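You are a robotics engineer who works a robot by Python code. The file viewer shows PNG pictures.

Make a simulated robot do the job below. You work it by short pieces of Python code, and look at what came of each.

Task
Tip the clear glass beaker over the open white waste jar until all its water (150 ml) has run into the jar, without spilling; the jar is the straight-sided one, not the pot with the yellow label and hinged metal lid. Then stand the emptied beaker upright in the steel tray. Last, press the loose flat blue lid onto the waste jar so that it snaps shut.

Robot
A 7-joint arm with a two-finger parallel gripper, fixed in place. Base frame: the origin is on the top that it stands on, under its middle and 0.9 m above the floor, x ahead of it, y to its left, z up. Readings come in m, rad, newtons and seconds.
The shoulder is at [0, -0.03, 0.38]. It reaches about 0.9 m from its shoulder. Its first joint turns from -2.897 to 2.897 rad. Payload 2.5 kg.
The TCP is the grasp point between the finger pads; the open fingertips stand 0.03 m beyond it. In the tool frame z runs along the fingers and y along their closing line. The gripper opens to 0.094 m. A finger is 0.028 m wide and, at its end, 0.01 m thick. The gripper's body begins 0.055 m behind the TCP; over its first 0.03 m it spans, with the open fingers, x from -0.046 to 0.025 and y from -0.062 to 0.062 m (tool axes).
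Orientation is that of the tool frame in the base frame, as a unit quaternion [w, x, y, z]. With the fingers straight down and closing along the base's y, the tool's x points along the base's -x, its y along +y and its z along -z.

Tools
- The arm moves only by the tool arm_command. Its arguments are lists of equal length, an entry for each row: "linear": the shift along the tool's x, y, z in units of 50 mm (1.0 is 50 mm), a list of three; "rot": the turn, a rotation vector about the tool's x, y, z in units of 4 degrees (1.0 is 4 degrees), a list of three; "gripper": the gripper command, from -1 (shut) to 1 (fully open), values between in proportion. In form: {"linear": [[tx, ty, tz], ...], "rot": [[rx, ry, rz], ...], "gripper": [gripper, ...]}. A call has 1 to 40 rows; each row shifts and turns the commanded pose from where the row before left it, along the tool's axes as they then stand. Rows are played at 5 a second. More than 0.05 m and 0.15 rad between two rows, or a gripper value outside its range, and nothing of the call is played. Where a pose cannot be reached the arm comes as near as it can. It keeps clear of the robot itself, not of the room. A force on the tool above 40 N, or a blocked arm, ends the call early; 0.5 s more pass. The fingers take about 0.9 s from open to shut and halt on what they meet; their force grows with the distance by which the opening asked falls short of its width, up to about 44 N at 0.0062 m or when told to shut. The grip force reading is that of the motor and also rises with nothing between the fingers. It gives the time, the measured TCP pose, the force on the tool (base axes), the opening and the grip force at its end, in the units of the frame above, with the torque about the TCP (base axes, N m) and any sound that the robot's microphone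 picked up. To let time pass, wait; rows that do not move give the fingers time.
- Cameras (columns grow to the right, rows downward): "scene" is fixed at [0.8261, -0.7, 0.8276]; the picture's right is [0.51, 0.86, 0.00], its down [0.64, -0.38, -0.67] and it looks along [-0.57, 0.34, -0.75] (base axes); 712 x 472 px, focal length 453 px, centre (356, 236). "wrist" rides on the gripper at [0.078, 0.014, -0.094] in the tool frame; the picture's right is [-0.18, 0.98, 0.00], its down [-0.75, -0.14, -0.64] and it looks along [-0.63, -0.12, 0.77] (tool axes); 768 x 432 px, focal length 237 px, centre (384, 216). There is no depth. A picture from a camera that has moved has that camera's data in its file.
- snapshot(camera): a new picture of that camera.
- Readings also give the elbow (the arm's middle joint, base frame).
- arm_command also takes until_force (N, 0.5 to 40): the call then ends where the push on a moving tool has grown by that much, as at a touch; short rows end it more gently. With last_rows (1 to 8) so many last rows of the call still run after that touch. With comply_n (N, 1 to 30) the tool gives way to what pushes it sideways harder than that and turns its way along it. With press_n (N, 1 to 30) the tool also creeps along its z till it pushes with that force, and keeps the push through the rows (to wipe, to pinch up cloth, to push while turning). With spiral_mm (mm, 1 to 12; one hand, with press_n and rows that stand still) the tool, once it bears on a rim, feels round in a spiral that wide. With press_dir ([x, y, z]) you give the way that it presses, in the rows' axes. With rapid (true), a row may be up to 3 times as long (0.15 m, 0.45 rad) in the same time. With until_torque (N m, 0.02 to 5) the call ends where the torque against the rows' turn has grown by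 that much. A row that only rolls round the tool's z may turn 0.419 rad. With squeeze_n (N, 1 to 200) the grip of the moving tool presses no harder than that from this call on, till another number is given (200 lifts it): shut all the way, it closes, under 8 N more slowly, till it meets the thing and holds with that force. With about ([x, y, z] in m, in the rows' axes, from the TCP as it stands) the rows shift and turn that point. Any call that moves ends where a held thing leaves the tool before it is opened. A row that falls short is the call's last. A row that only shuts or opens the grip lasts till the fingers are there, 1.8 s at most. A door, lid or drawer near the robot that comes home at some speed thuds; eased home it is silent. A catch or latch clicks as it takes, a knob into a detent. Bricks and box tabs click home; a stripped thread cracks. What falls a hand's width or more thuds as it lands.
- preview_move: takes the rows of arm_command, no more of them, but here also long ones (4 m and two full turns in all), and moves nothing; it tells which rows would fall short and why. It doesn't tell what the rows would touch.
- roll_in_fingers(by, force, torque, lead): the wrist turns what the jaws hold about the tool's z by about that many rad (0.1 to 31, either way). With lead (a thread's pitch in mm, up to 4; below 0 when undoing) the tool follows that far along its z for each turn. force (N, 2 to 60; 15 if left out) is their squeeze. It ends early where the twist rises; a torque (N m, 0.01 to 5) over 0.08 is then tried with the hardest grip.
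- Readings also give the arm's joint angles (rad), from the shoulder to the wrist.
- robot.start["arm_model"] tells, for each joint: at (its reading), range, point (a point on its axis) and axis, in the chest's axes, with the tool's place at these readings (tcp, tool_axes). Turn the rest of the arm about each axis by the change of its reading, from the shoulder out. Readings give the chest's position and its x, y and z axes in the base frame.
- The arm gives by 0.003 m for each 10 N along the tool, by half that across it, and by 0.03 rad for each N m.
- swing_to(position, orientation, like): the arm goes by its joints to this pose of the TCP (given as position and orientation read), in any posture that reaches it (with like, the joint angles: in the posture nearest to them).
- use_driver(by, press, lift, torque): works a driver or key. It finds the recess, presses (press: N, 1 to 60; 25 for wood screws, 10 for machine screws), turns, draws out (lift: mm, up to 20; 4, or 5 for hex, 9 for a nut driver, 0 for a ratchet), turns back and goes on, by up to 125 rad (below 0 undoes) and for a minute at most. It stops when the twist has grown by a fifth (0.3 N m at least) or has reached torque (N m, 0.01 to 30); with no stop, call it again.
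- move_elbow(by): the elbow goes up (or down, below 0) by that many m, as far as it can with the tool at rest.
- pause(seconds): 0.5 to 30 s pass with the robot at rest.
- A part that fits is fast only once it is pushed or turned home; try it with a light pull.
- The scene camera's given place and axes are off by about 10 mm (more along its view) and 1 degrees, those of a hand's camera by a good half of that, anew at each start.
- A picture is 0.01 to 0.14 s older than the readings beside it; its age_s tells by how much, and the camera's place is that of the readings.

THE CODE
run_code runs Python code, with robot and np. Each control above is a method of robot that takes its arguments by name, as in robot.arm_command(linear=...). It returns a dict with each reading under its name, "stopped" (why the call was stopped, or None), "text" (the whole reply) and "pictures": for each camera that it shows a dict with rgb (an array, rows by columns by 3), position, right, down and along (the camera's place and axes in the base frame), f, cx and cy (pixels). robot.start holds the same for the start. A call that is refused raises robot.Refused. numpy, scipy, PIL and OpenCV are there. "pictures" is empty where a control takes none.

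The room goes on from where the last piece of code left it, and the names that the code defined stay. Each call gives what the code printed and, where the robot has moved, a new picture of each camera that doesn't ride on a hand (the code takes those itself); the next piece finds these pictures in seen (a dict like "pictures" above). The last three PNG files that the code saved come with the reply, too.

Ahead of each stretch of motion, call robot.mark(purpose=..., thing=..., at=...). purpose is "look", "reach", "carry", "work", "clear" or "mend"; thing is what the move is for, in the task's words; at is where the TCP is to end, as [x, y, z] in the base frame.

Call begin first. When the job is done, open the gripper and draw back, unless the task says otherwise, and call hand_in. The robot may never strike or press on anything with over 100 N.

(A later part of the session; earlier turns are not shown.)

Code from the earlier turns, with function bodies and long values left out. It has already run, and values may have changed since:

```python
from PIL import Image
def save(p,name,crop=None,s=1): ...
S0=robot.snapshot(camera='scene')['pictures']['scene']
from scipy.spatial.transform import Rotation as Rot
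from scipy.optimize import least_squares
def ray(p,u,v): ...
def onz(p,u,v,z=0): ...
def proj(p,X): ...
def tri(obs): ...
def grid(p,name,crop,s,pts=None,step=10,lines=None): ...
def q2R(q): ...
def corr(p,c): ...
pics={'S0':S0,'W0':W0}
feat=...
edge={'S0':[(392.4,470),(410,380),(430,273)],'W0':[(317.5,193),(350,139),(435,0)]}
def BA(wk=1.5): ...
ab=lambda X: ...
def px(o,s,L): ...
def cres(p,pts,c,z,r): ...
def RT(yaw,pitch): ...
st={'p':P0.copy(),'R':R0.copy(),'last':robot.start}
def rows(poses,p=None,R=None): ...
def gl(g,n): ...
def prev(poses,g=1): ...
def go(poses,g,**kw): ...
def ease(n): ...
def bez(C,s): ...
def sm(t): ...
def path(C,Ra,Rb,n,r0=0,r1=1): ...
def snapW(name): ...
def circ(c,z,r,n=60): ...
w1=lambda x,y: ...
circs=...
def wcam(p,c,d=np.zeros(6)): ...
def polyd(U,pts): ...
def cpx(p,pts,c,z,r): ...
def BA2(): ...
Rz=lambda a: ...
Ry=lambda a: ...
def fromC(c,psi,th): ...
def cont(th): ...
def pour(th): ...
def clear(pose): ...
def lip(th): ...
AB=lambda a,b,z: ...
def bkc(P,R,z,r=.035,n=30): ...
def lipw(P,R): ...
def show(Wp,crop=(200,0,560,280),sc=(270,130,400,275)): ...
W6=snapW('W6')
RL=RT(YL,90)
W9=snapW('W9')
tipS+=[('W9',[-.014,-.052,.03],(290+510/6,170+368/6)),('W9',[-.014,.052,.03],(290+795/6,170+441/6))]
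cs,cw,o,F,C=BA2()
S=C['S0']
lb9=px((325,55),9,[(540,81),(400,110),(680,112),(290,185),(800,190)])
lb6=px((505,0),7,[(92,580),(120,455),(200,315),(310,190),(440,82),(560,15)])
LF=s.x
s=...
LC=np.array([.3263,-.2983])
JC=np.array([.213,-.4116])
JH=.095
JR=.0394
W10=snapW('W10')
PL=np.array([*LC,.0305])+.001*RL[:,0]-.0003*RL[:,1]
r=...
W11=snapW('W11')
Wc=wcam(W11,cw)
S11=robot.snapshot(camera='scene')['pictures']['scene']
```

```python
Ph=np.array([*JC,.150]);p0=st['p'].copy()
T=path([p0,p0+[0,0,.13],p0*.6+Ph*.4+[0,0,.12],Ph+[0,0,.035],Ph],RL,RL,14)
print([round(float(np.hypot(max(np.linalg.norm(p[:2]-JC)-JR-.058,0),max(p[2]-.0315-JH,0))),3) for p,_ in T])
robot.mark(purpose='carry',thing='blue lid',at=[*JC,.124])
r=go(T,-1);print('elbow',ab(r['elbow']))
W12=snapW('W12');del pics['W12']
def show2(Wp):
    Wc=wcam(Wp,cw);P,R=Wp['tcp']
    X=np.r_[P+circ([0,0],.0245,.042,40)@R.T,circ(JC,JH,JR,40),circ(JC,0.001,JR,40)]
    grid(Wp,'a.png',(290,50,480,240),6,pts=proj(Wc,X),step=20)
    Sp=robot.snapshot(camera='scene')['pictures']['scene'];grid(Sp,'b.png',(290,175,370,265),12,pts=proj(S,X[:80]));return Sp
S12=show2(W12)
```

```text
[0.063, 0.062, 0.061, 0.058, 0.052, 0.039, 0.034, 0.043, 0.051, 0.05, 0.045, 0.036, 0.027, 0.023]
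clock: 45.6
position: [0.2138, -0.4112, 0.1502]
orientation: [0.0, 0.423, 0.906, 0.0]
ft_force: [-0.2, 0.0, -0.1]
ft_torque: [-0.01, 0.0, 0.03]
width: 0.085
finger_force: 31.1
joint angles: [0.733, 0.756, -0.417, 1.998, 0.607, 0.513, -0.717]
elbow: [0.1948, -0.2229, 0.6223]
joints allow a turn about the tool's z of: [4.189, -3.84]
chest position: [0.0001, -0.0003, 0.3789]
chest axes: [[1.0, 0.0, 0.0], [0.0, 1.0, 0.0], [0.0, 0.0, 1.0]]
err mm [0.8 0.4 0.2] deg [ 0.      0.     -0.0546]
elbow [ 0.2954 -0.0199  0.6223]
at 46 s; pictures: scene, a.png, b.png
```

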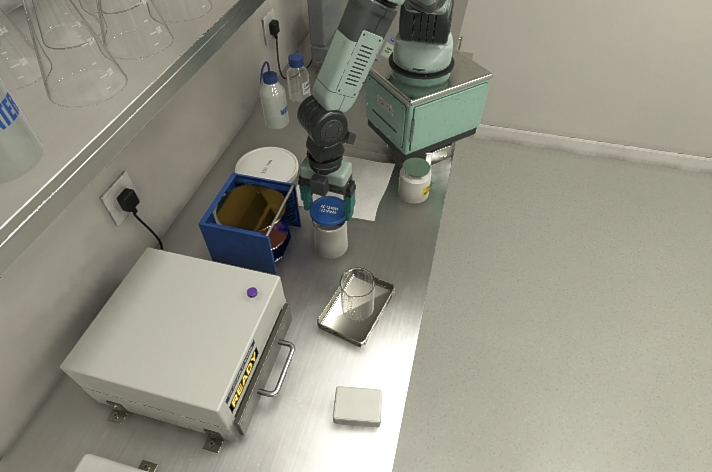

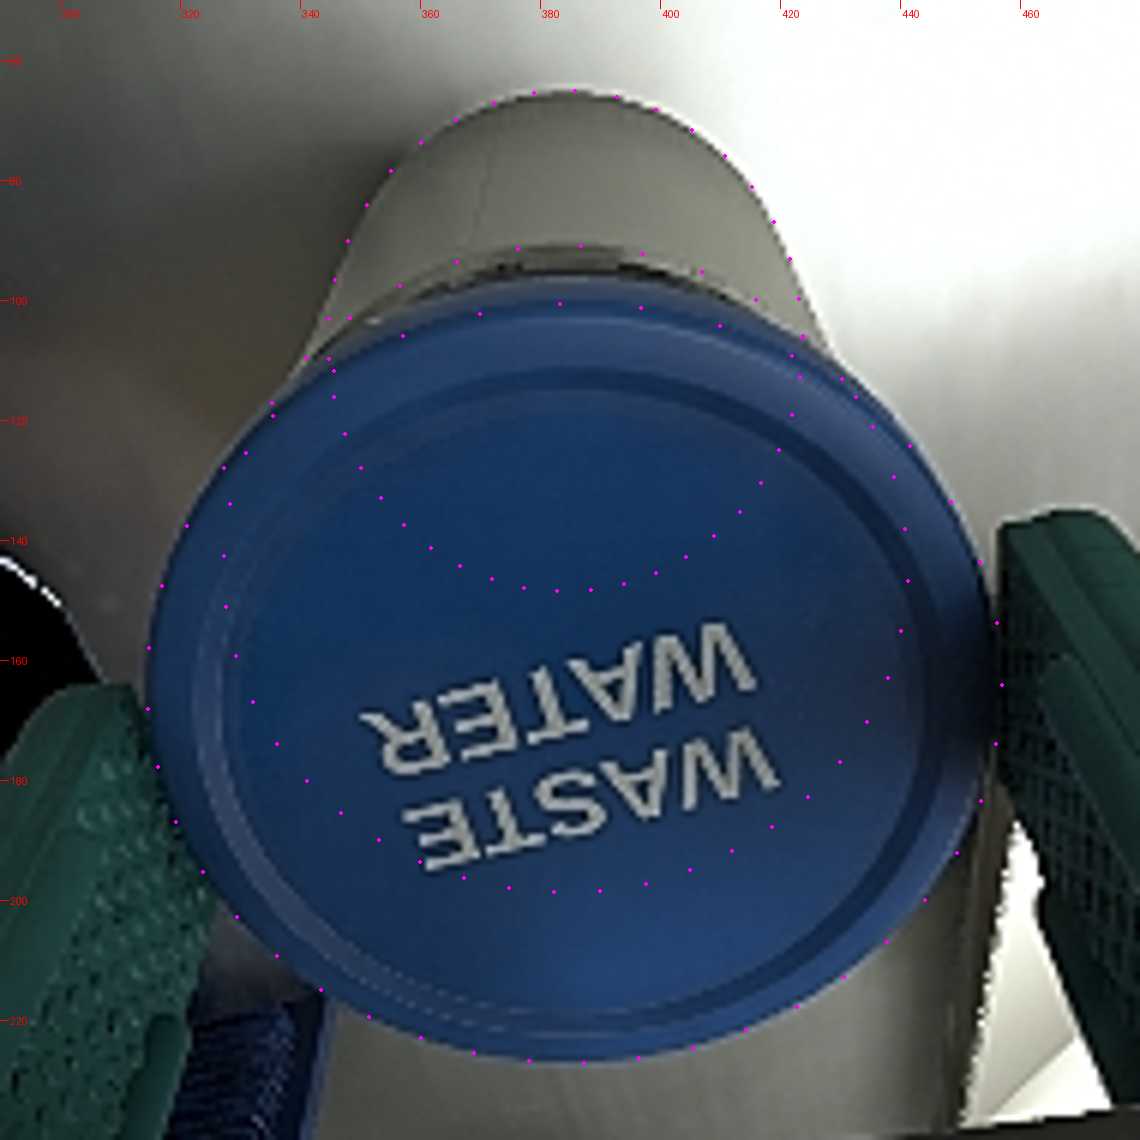

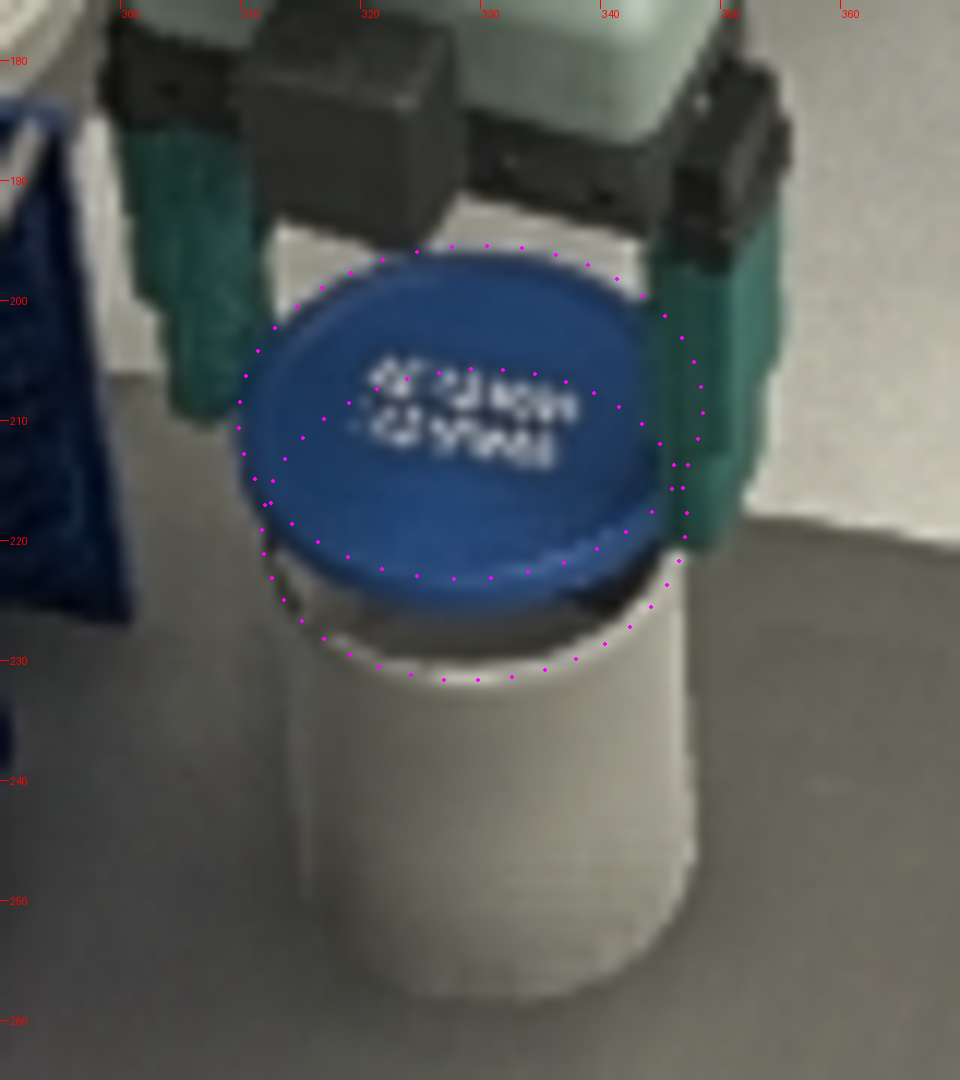

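```python
xy=JC-[.0004,.0002]
T=[(np.array([*xy,z]),RL) for z in (.146,.141,.136,.132,.129,.127,.1255,.124,.1225,.121,.1195,.118)]
r=go(T,-1,until_force=4,squeeze_n=200)
if r['stopped']: st['p']=np.array([*xy,st['mp'][2]]);st['R']=RL
W13=snapW('W13');del pics['W13'];S13=show2(W13)
```

```text
clock: 48.1
position: [0.212, -0.4097, 0.1247]
orientation: [0.0, 0.423, 0.906, 0.0]
ft_force: [0.2, -0.4, 0.2]
ft_torque: [0.02, -0.02, 0.03]
width: 0.0846
finger_force: 43.4
joint angles: [0.773, 0.81, -0.368, 1.991, 0.637, 0.456, -0.747]
elbow: [0.1969, -0.2393, 0.6039]
joints allow a turn about the tool's z of: [4.189, -3.84]
chest position: [0.0001, -0.0003, 0.3789]
chest axes: [[1.0, 0.0, 0.0], [0.0, 1.0, 0.0], [0.0, 0.0, 1.0]]
stopped in row 10: the force on the tool changed by as much as was asked; the commanded pose now lies on the row's line, as far along as the tool got
err mm [-0.6  2.1  6.7] deg [ 0.      0.     -0.0546]
at 48 s; pictures: scene, a.png, b.png
```

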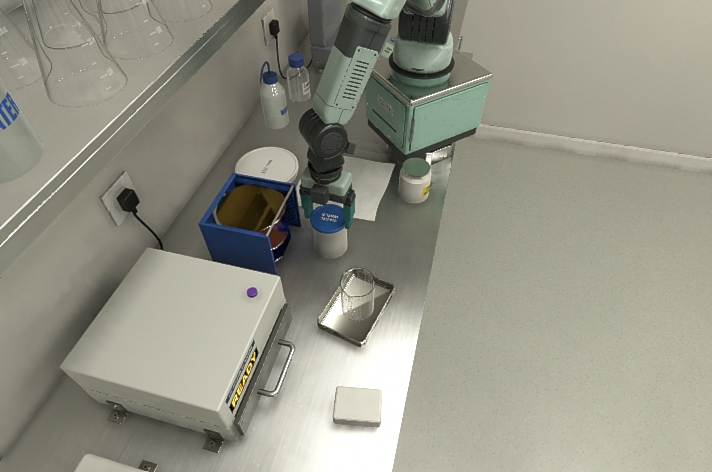

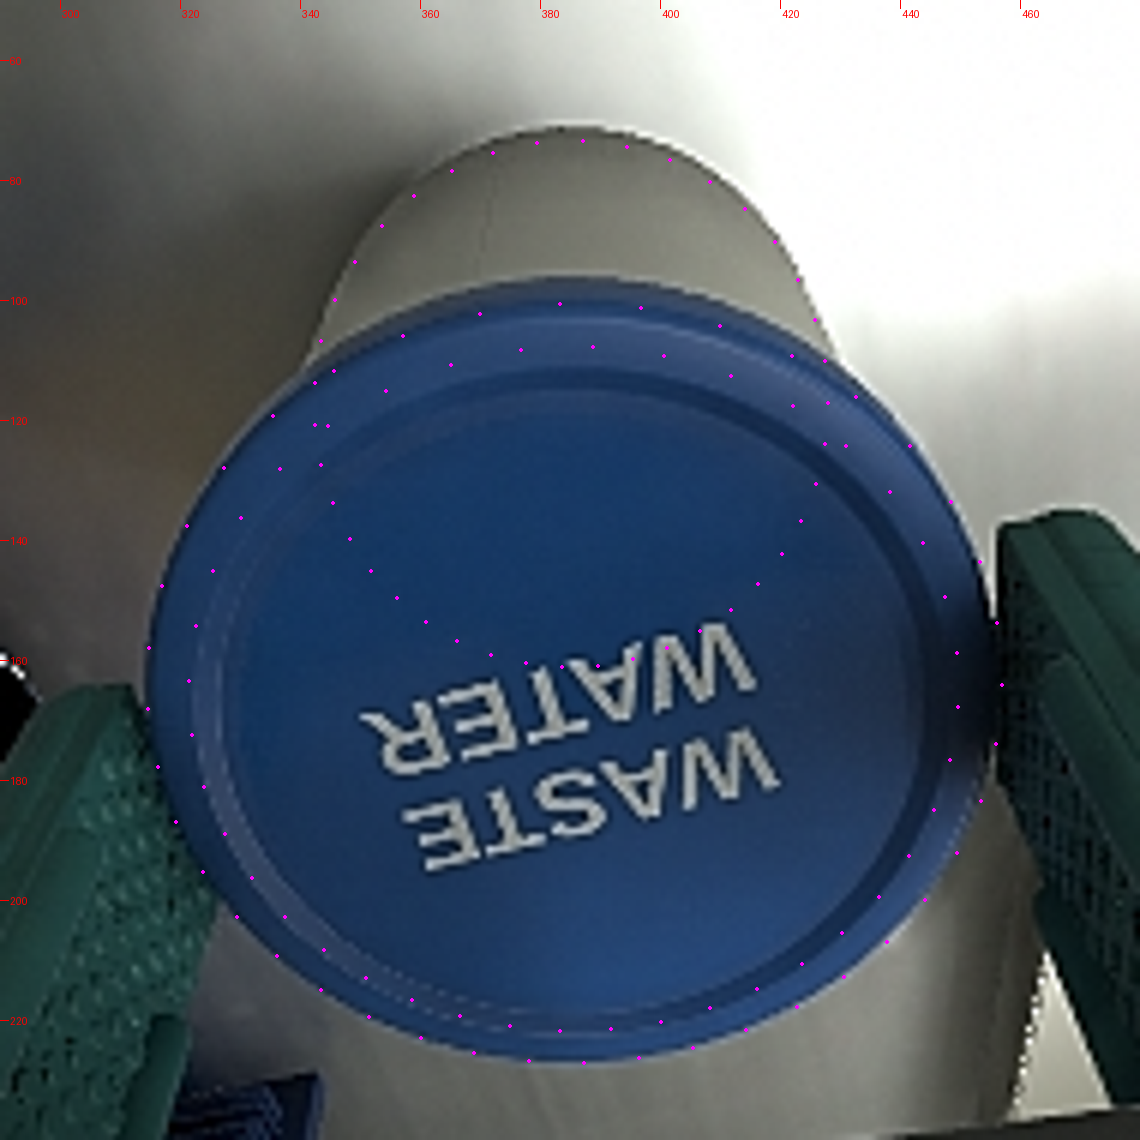

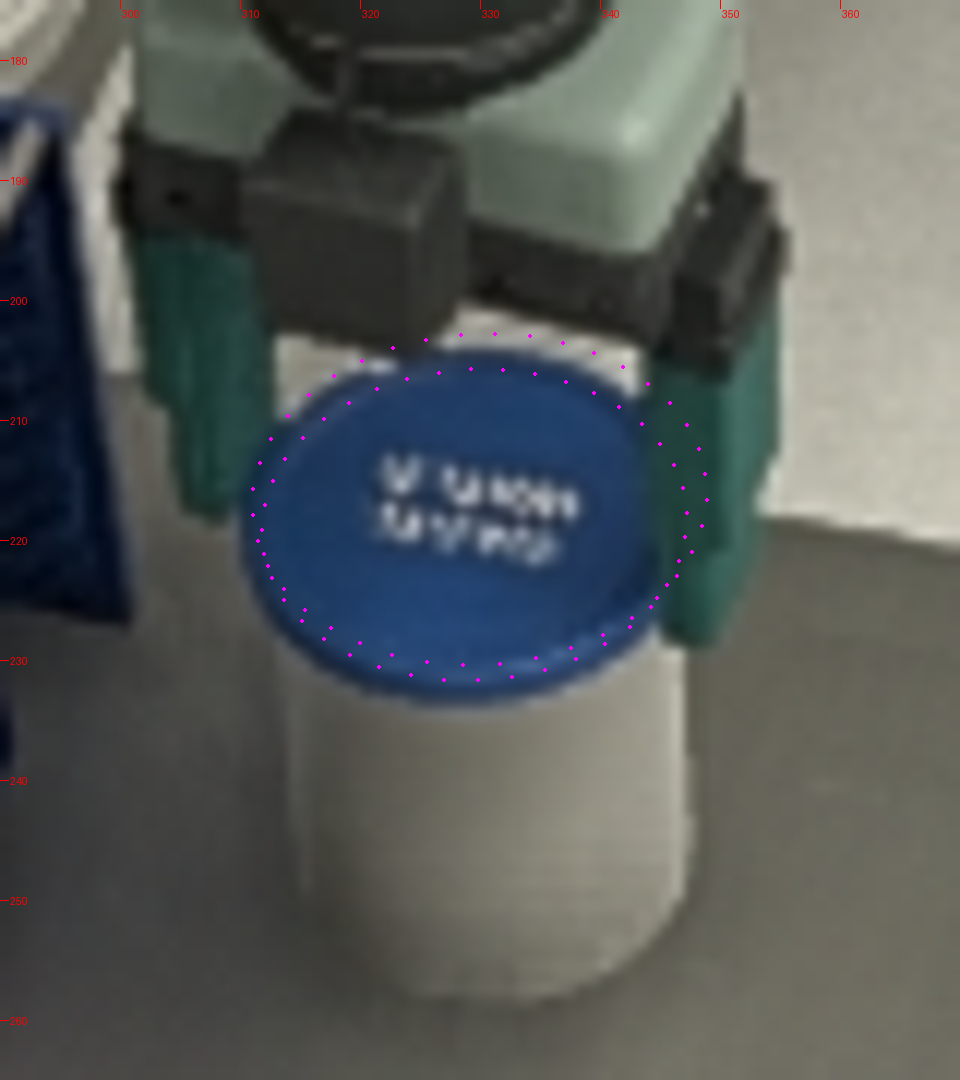

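```python
z0=st['p'][2]
T=[(np.array([*xy,z0-d]),RL) for d in np.r_[.002,.004,.0055,.007,np.arange(.008,.0146,.0008)]]
robot.mark(purpose='work',thing='blue lid',at=[*xy,.121])
r=go(T,-1,until_force=33)
if r['stopped']: st['p']=np.array([*xy,st['mp'][2]]);st['R']=RL
W14=snapW('W14');del pics['W14'];S14=show2(W14)
```

```text
clock: 51.3
position: [0.2126, -0.4112, 0.1219]
orientation: [0.0, 0.423, 0.906, 0.0]
ft_force: [0.2, 0.1, 1.4]
ft_torque: [0.03, -0.01, 0.03]
width: 0.0846
finger_force: 43.4
joint angles: [0.777, 0.812, -0.363, 1.99, 0.637, 0.452, -0.745]
elbow: [0.1965, -0.2422, 0.6057]
joints allow a turn about the tool's z of: [4.189, -3.84]
chest position: [0.0001, -0.0003, 0.3789]
chest axes: [[1.0, 0.0, 0.0], [0.0, 1.0, 0.0], [0.0, 0.0, 1.0]]
heard: snap
stopped in row 13: the force on the tool changed by as much as was asked; the commanded pose now lies on the row's line, as far along as the tool got
err mm [ 0.   0.6 11.6] deg [ 0.      0.     -0.0546]
at 51 s; pictures: scene, a.png, b.png
```

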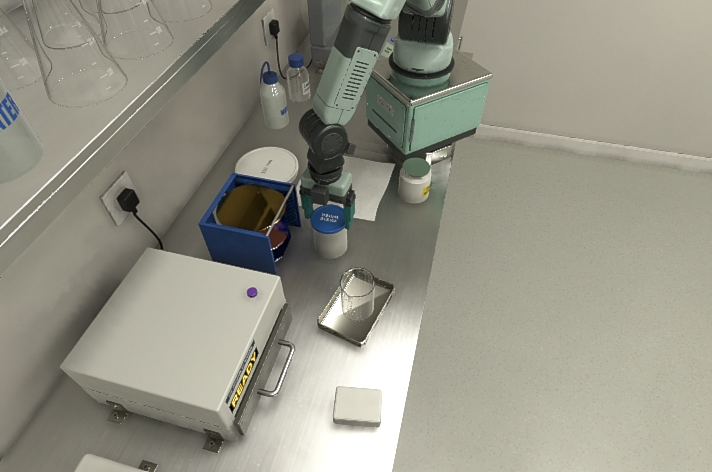

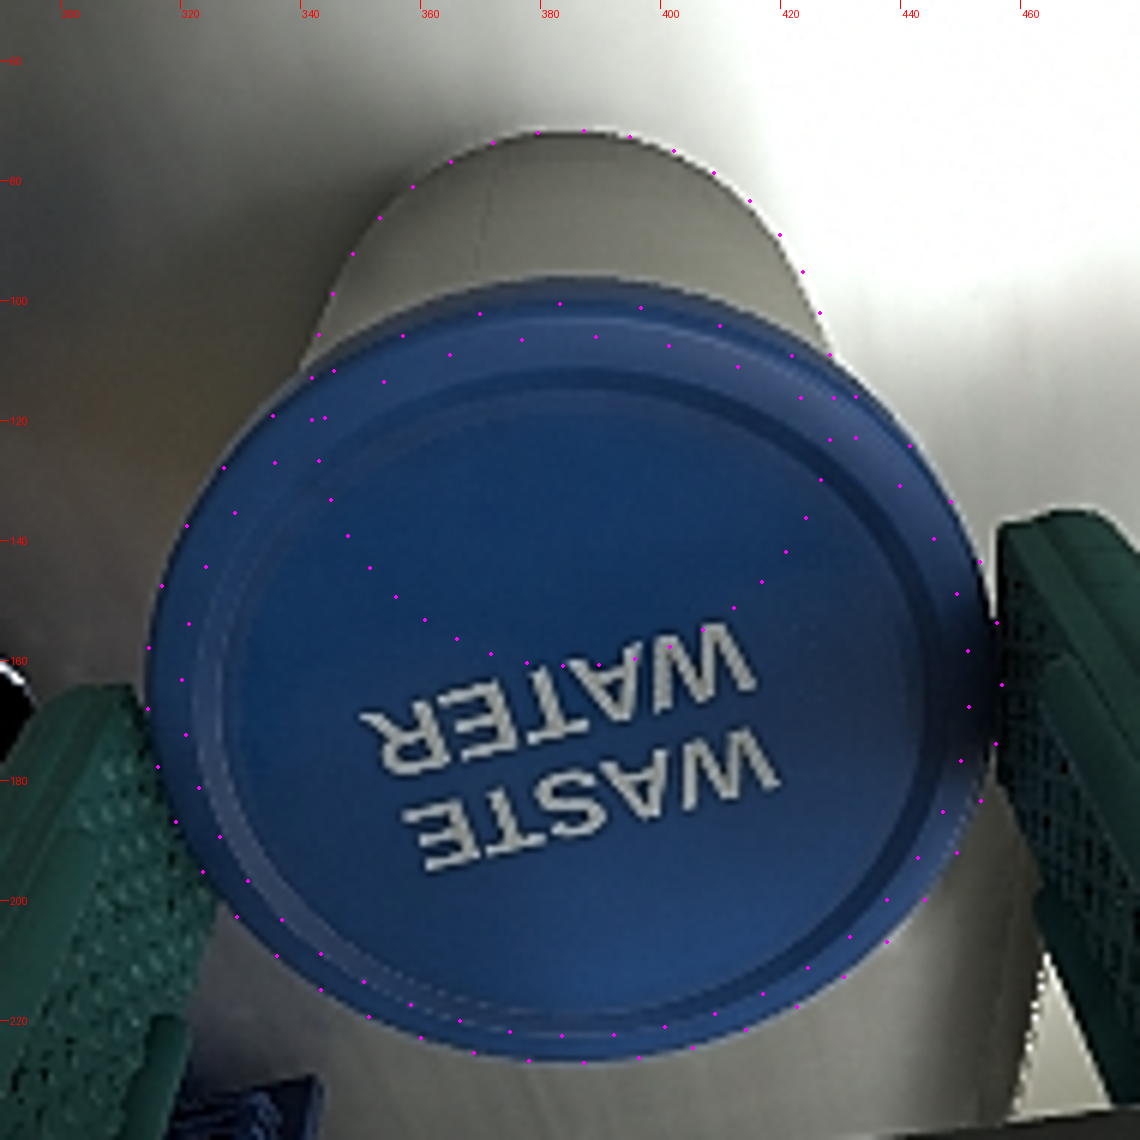

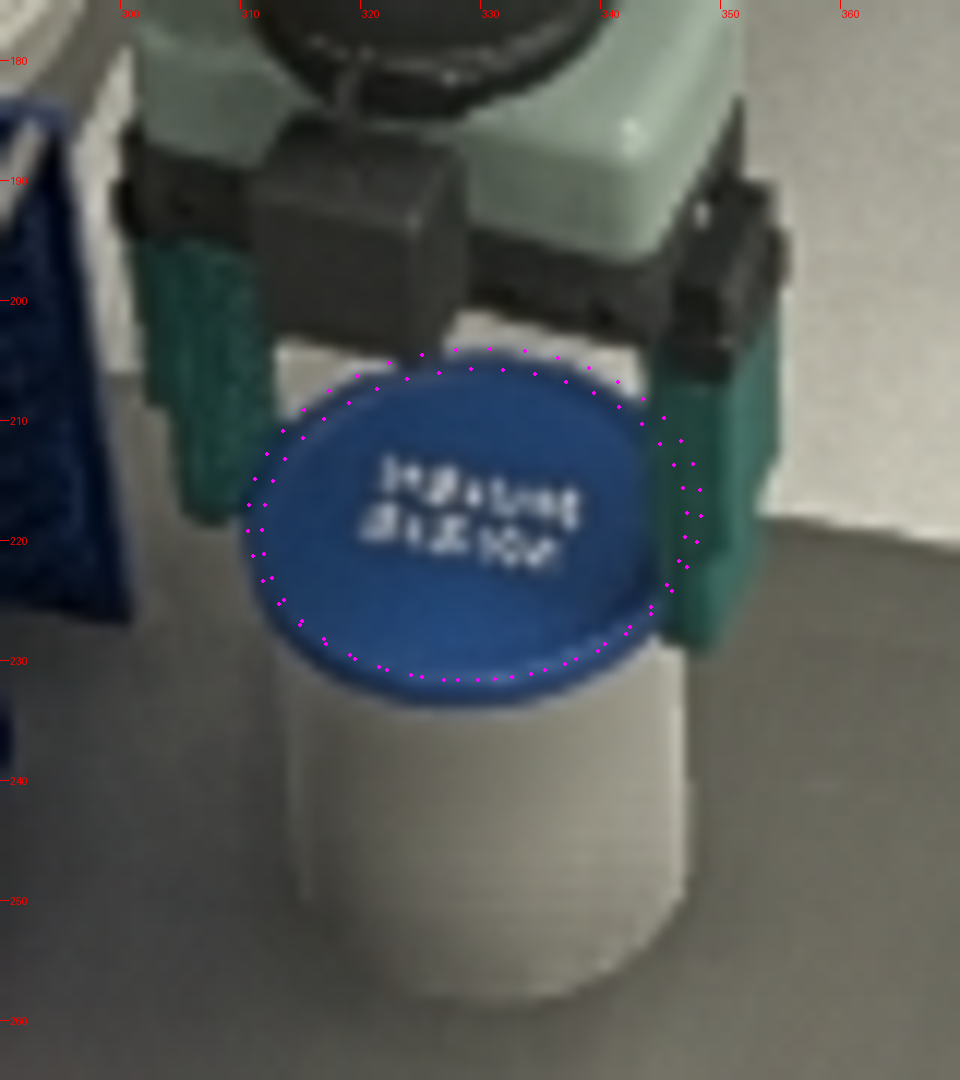

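```python
z1=st['p'][2]
T=[(np.array([*xy,z1+d]),RL) for d in (.0017,.0035,.0035,.0035,.0035)]
robot.mark(purpose='work',thing='blue lid',at=T[-1][0].tolist())
r=go(T,-1)
W15=snapW('W15');del pics['W15'];S15=show2(W15)
```

```text
clock: 52.3
position: [0.2118, -0.4121, 0.1249]
orientation: [0.0, 0.423, 0.906, 0.0]
ft_force: [0.9, 0.7, -1.2]
mean force: [-0.14, -0.22, -2.3]
ft_torque: [0.01, -0.03, 0.04]
width: 0.0846
finger_force: 43.5
joint angles: [0.775, 0.806, -0.368, 1.99, 0.632, 0.459, -0.744]
elbow: [0.1952, -0.2404, 0.6109]
joints allow a turn about the tool's z of: [4.189, -3.84]
chest position: [0.0001, -0.0003, 0.3789]
chest axes: [[1.0, 0.0, 0.0], [0.0, 1.0, 0.0], [0.0, 0.0, 1.0]]
err mm [-0.8 -0.3 -0.5] deg [ 0.      0.     -0.0546]
at 52 s; pictures: scene, a.png, b.png
```

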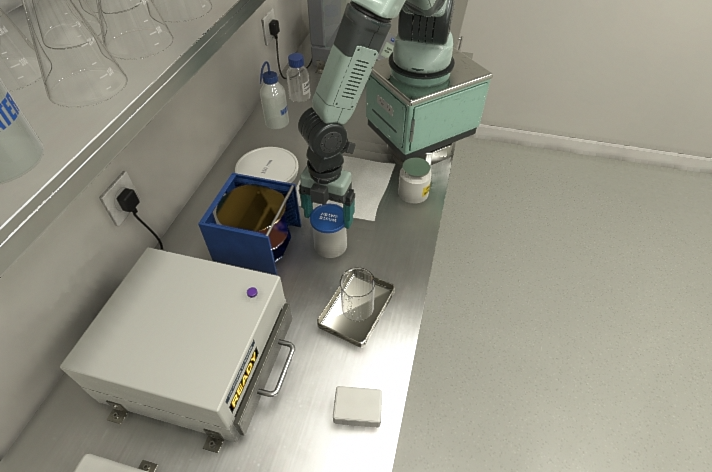

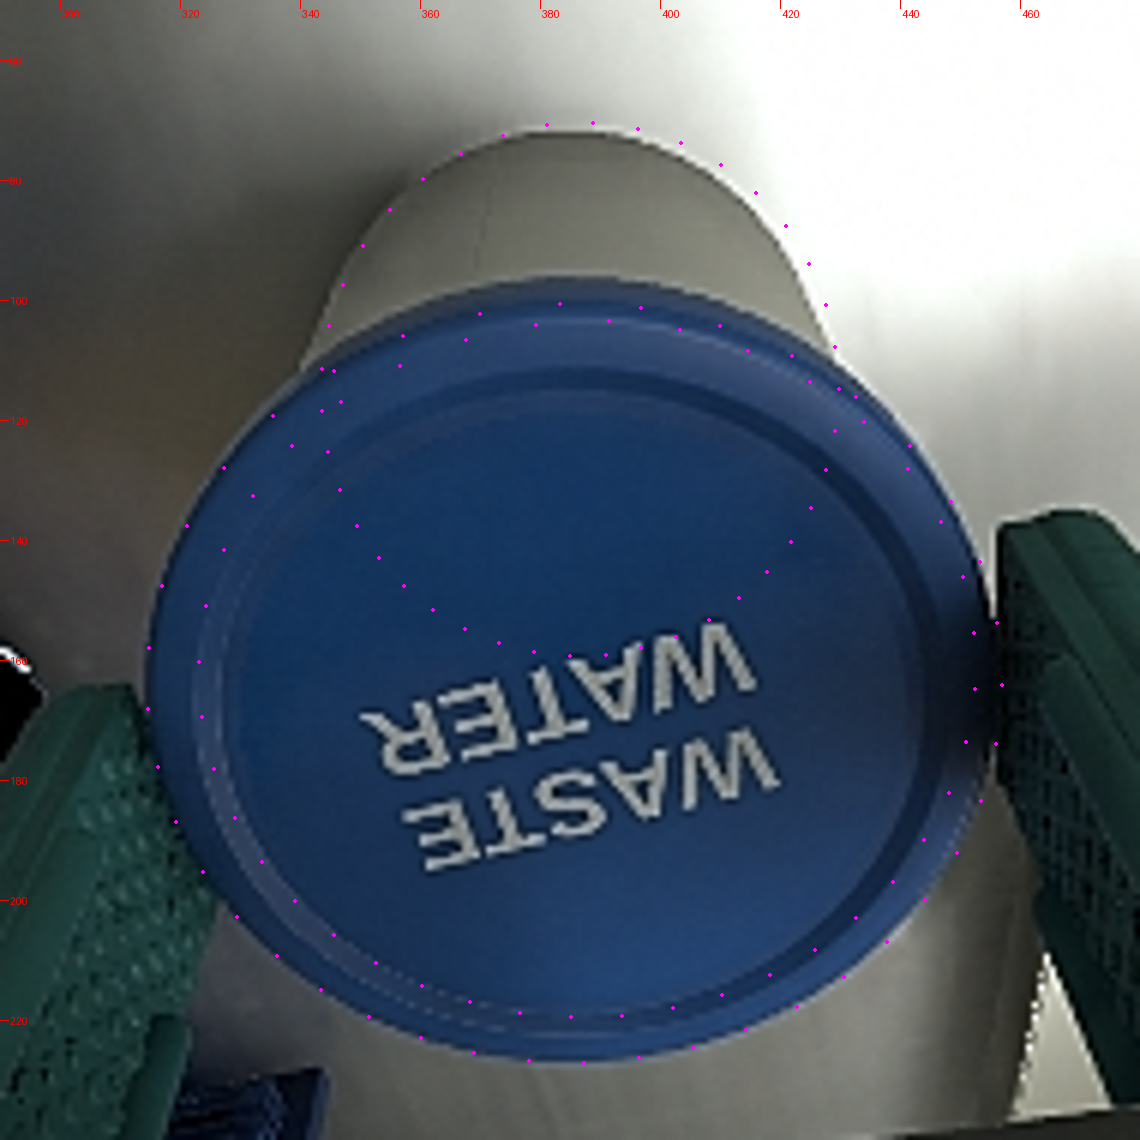

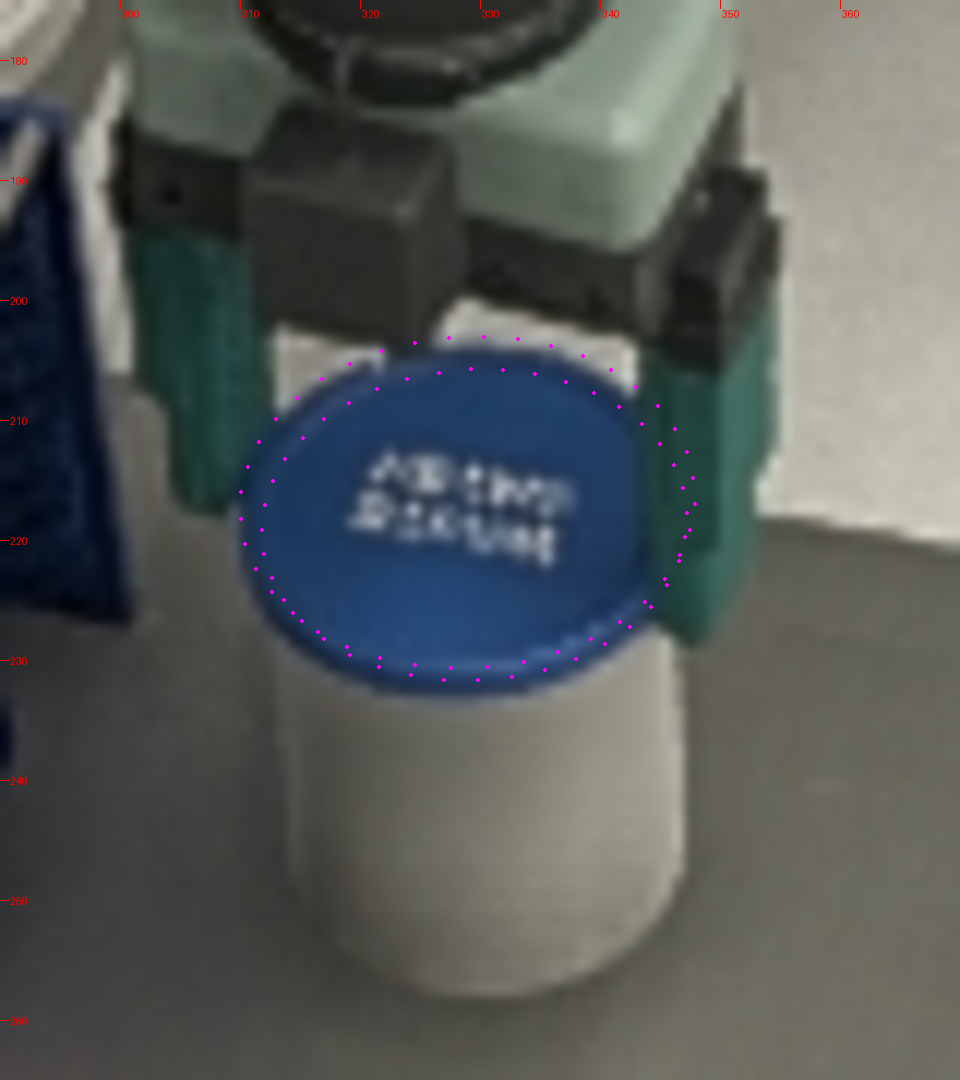

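```python
T=[(np.array([*xy,z1+d]),RL) for d in (.002,.0005,-.0003,-.0003,-.0003)]
robot.mark(purpose='work',thing='blue lid',at=T[-1][0].tolist())
r=go(T,-1)
if r.get('mean force',r['ft_force'])[2]>-1.2:
    p0=st['p'].copy();Pe=p0+[0,0,.15]+AB(0,.03,0)
    robot.mark(purpose='clear',thing='blue lid',at=Pe.tolist())
    r=go([(p0,RL)]+path([p0,p0+[0,0,.08],p0+[0,0,.11],Pe],RL,RL,8),1)
    W16=snapW('W16');del pics['W16'];save(W16,'a.png',None,2)
    Se=robot.snapshot(camera='scene')['pictures']['scene']
    Image.fromarray(np.hstack([S0['rgb'][130:460,190:450],Se['rgb'][130:460,190:450]])).resize((1560,990),Image.BICUBIC).save('b.png')
```

```text
clock: 53.4
position: [0.2118, -0.4114, 0.1222]
orientation: [0.0, 0.423, 0.906, 0.0]
ft_force: [-0.4, 0.5, -0.8]
mean force: [0.07, 0.43, -0.03]
ft_torque: [-0.03, -0.01, 0.02]
width: 0.0846
finger_force: 43.3
joint angles: [0.777, 0.812, -0.363, 1.991, 0.635, 0.452, -0.745]
elbow: [0.1964, -0.2428, 0.6057]
joints allow a turn about the tool's z of: [4.189, -3.84]
chest position: [0.0001, -0.0003, 0.3789]
chest axes: [[1.0, 0.0, 0.0], [0.0, 1.0, 0.0], [0.0, 0.0, 1.0]]
err mm [-0.8  0.4  0.6] deg [ 0.      0.     -0.0546]
clock: 55.8
position: [0.2317, -0.3877, 0.272]
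orientation: [0.0, 0.423, 0.906, 0.0]
ft_force: [1.0, 0.0, 0.8]
ft_torque: [-0.03, -0.03, -0.04]
width: 0.0938
finger_force: 0.1
joint angles: [0.524, 0.494, -0.59, 1.997, 0.394, 0.764, -0.476]
elbow: [0.1595, -0.1464, 0.6849]
joints allow a turn about the tool's z of: [4.189, -3.84]
chest position: [0.0001, -0.0003, 0.3789]
chest axes: [[1.0, 0.0, 0.0], [0.0, 1.0, 0.0], [0.0, 0.0, 1.0]]
err mm [-2.1132  2.8868  0.4   ] deg [ 0.      0.     -0.0546]
at 56 s; pictures: scene, a.png, b.png
```

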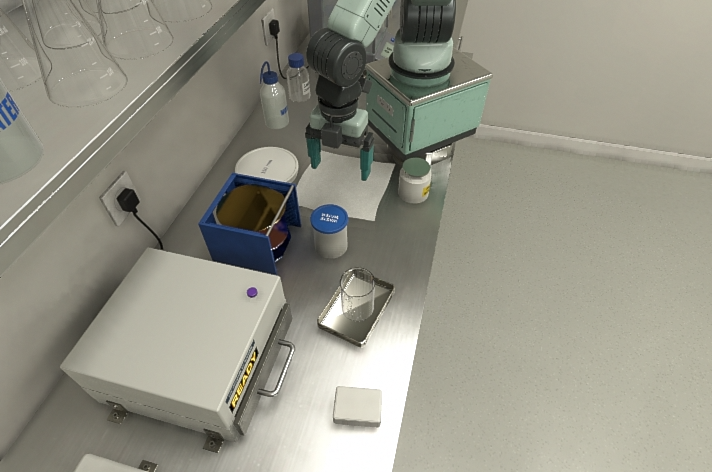

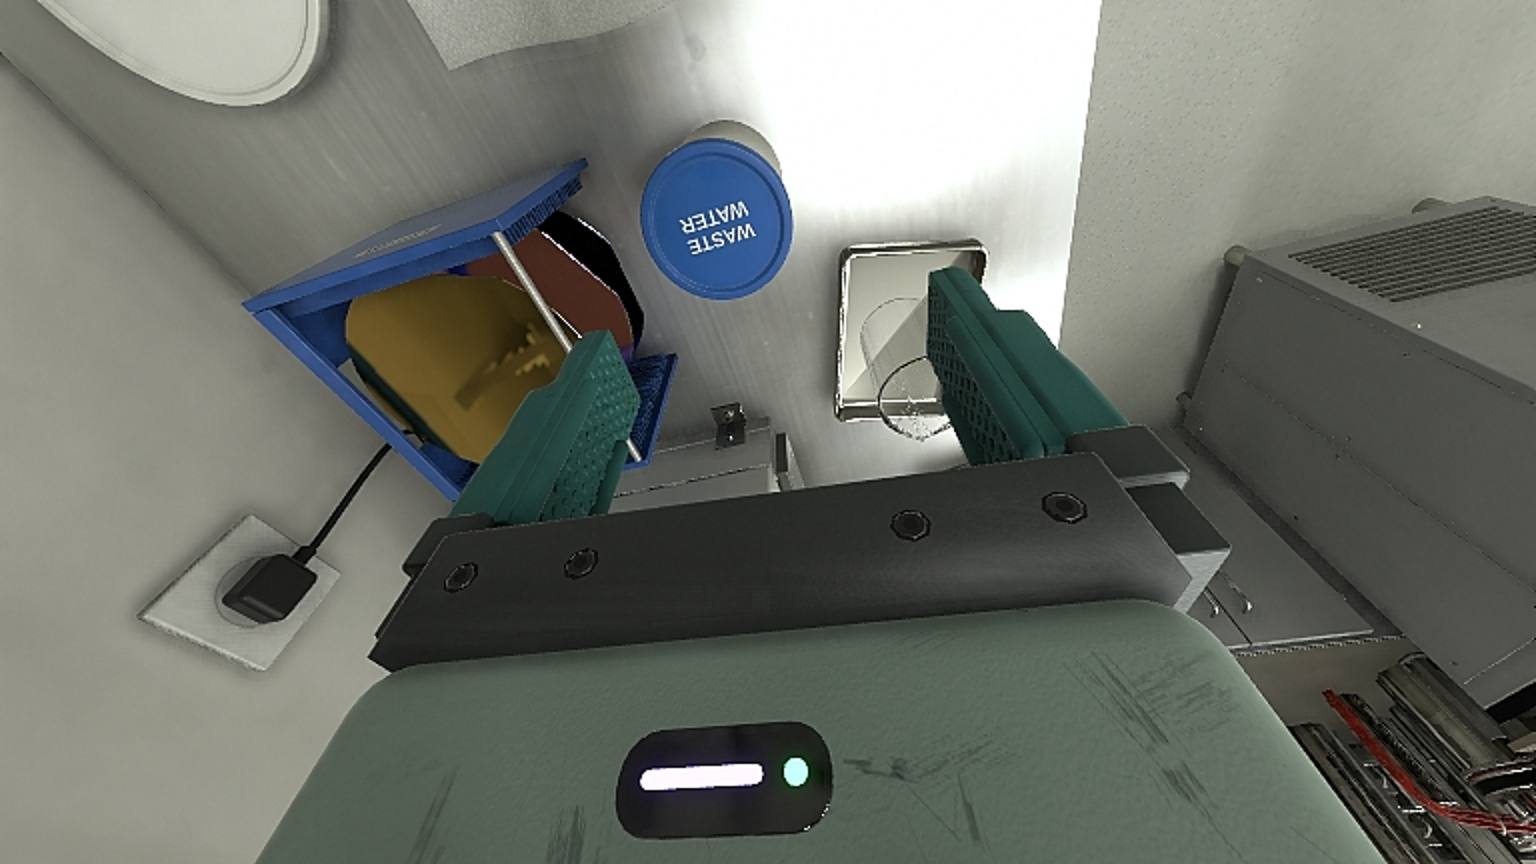

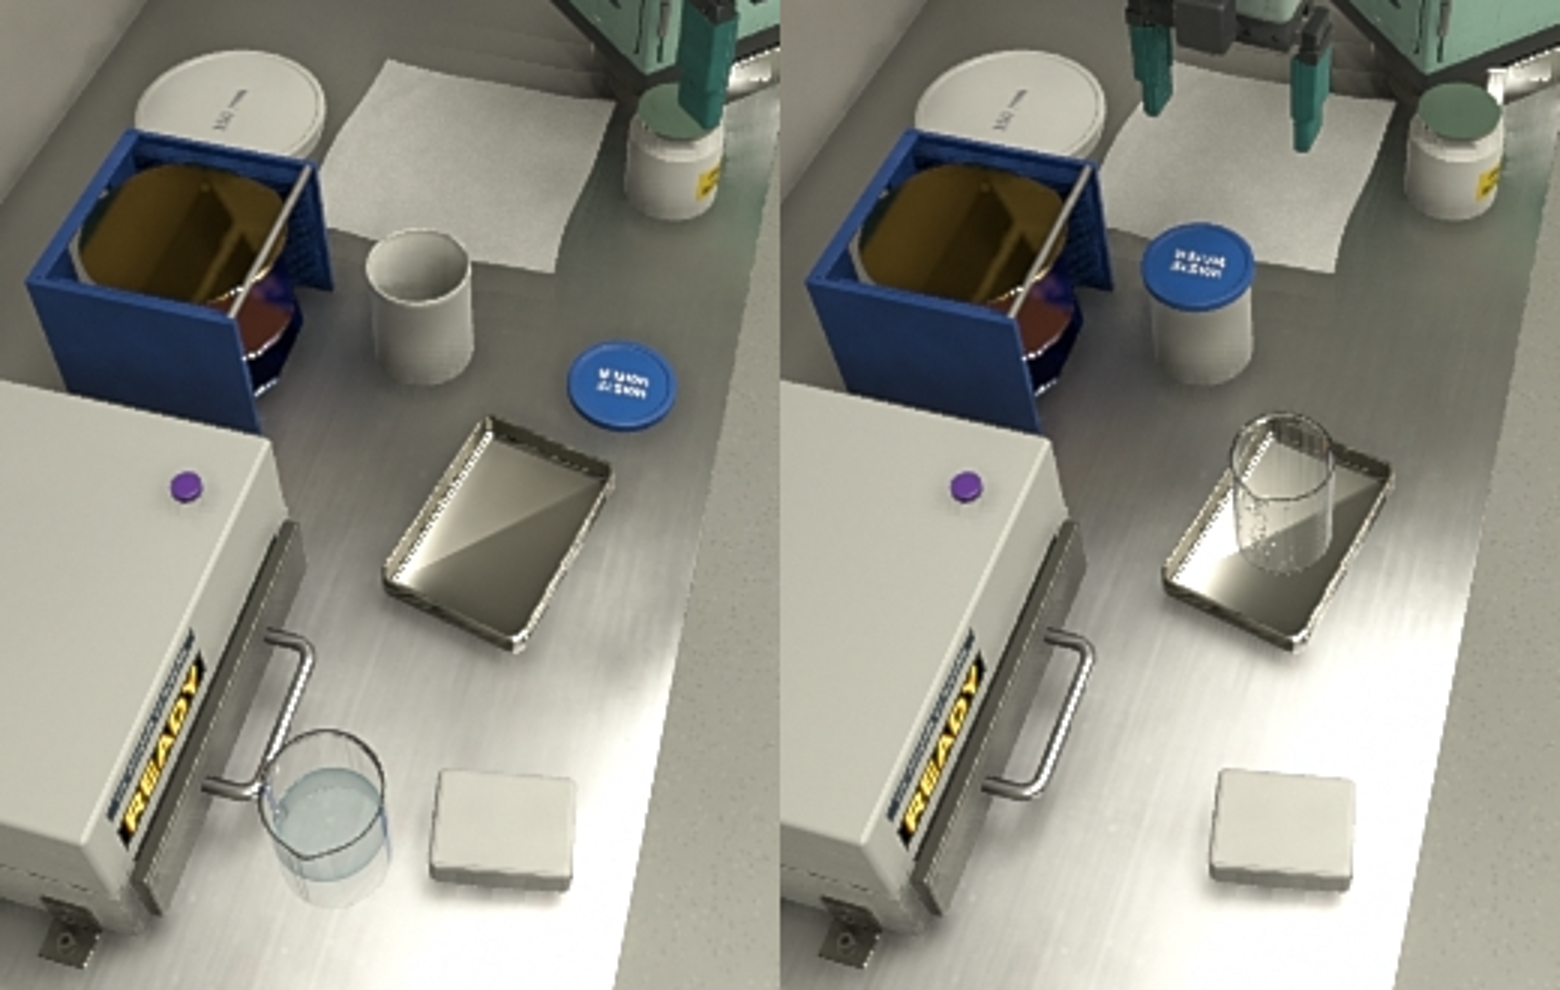

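Request:
hand_in()

```text
Handed in.
```

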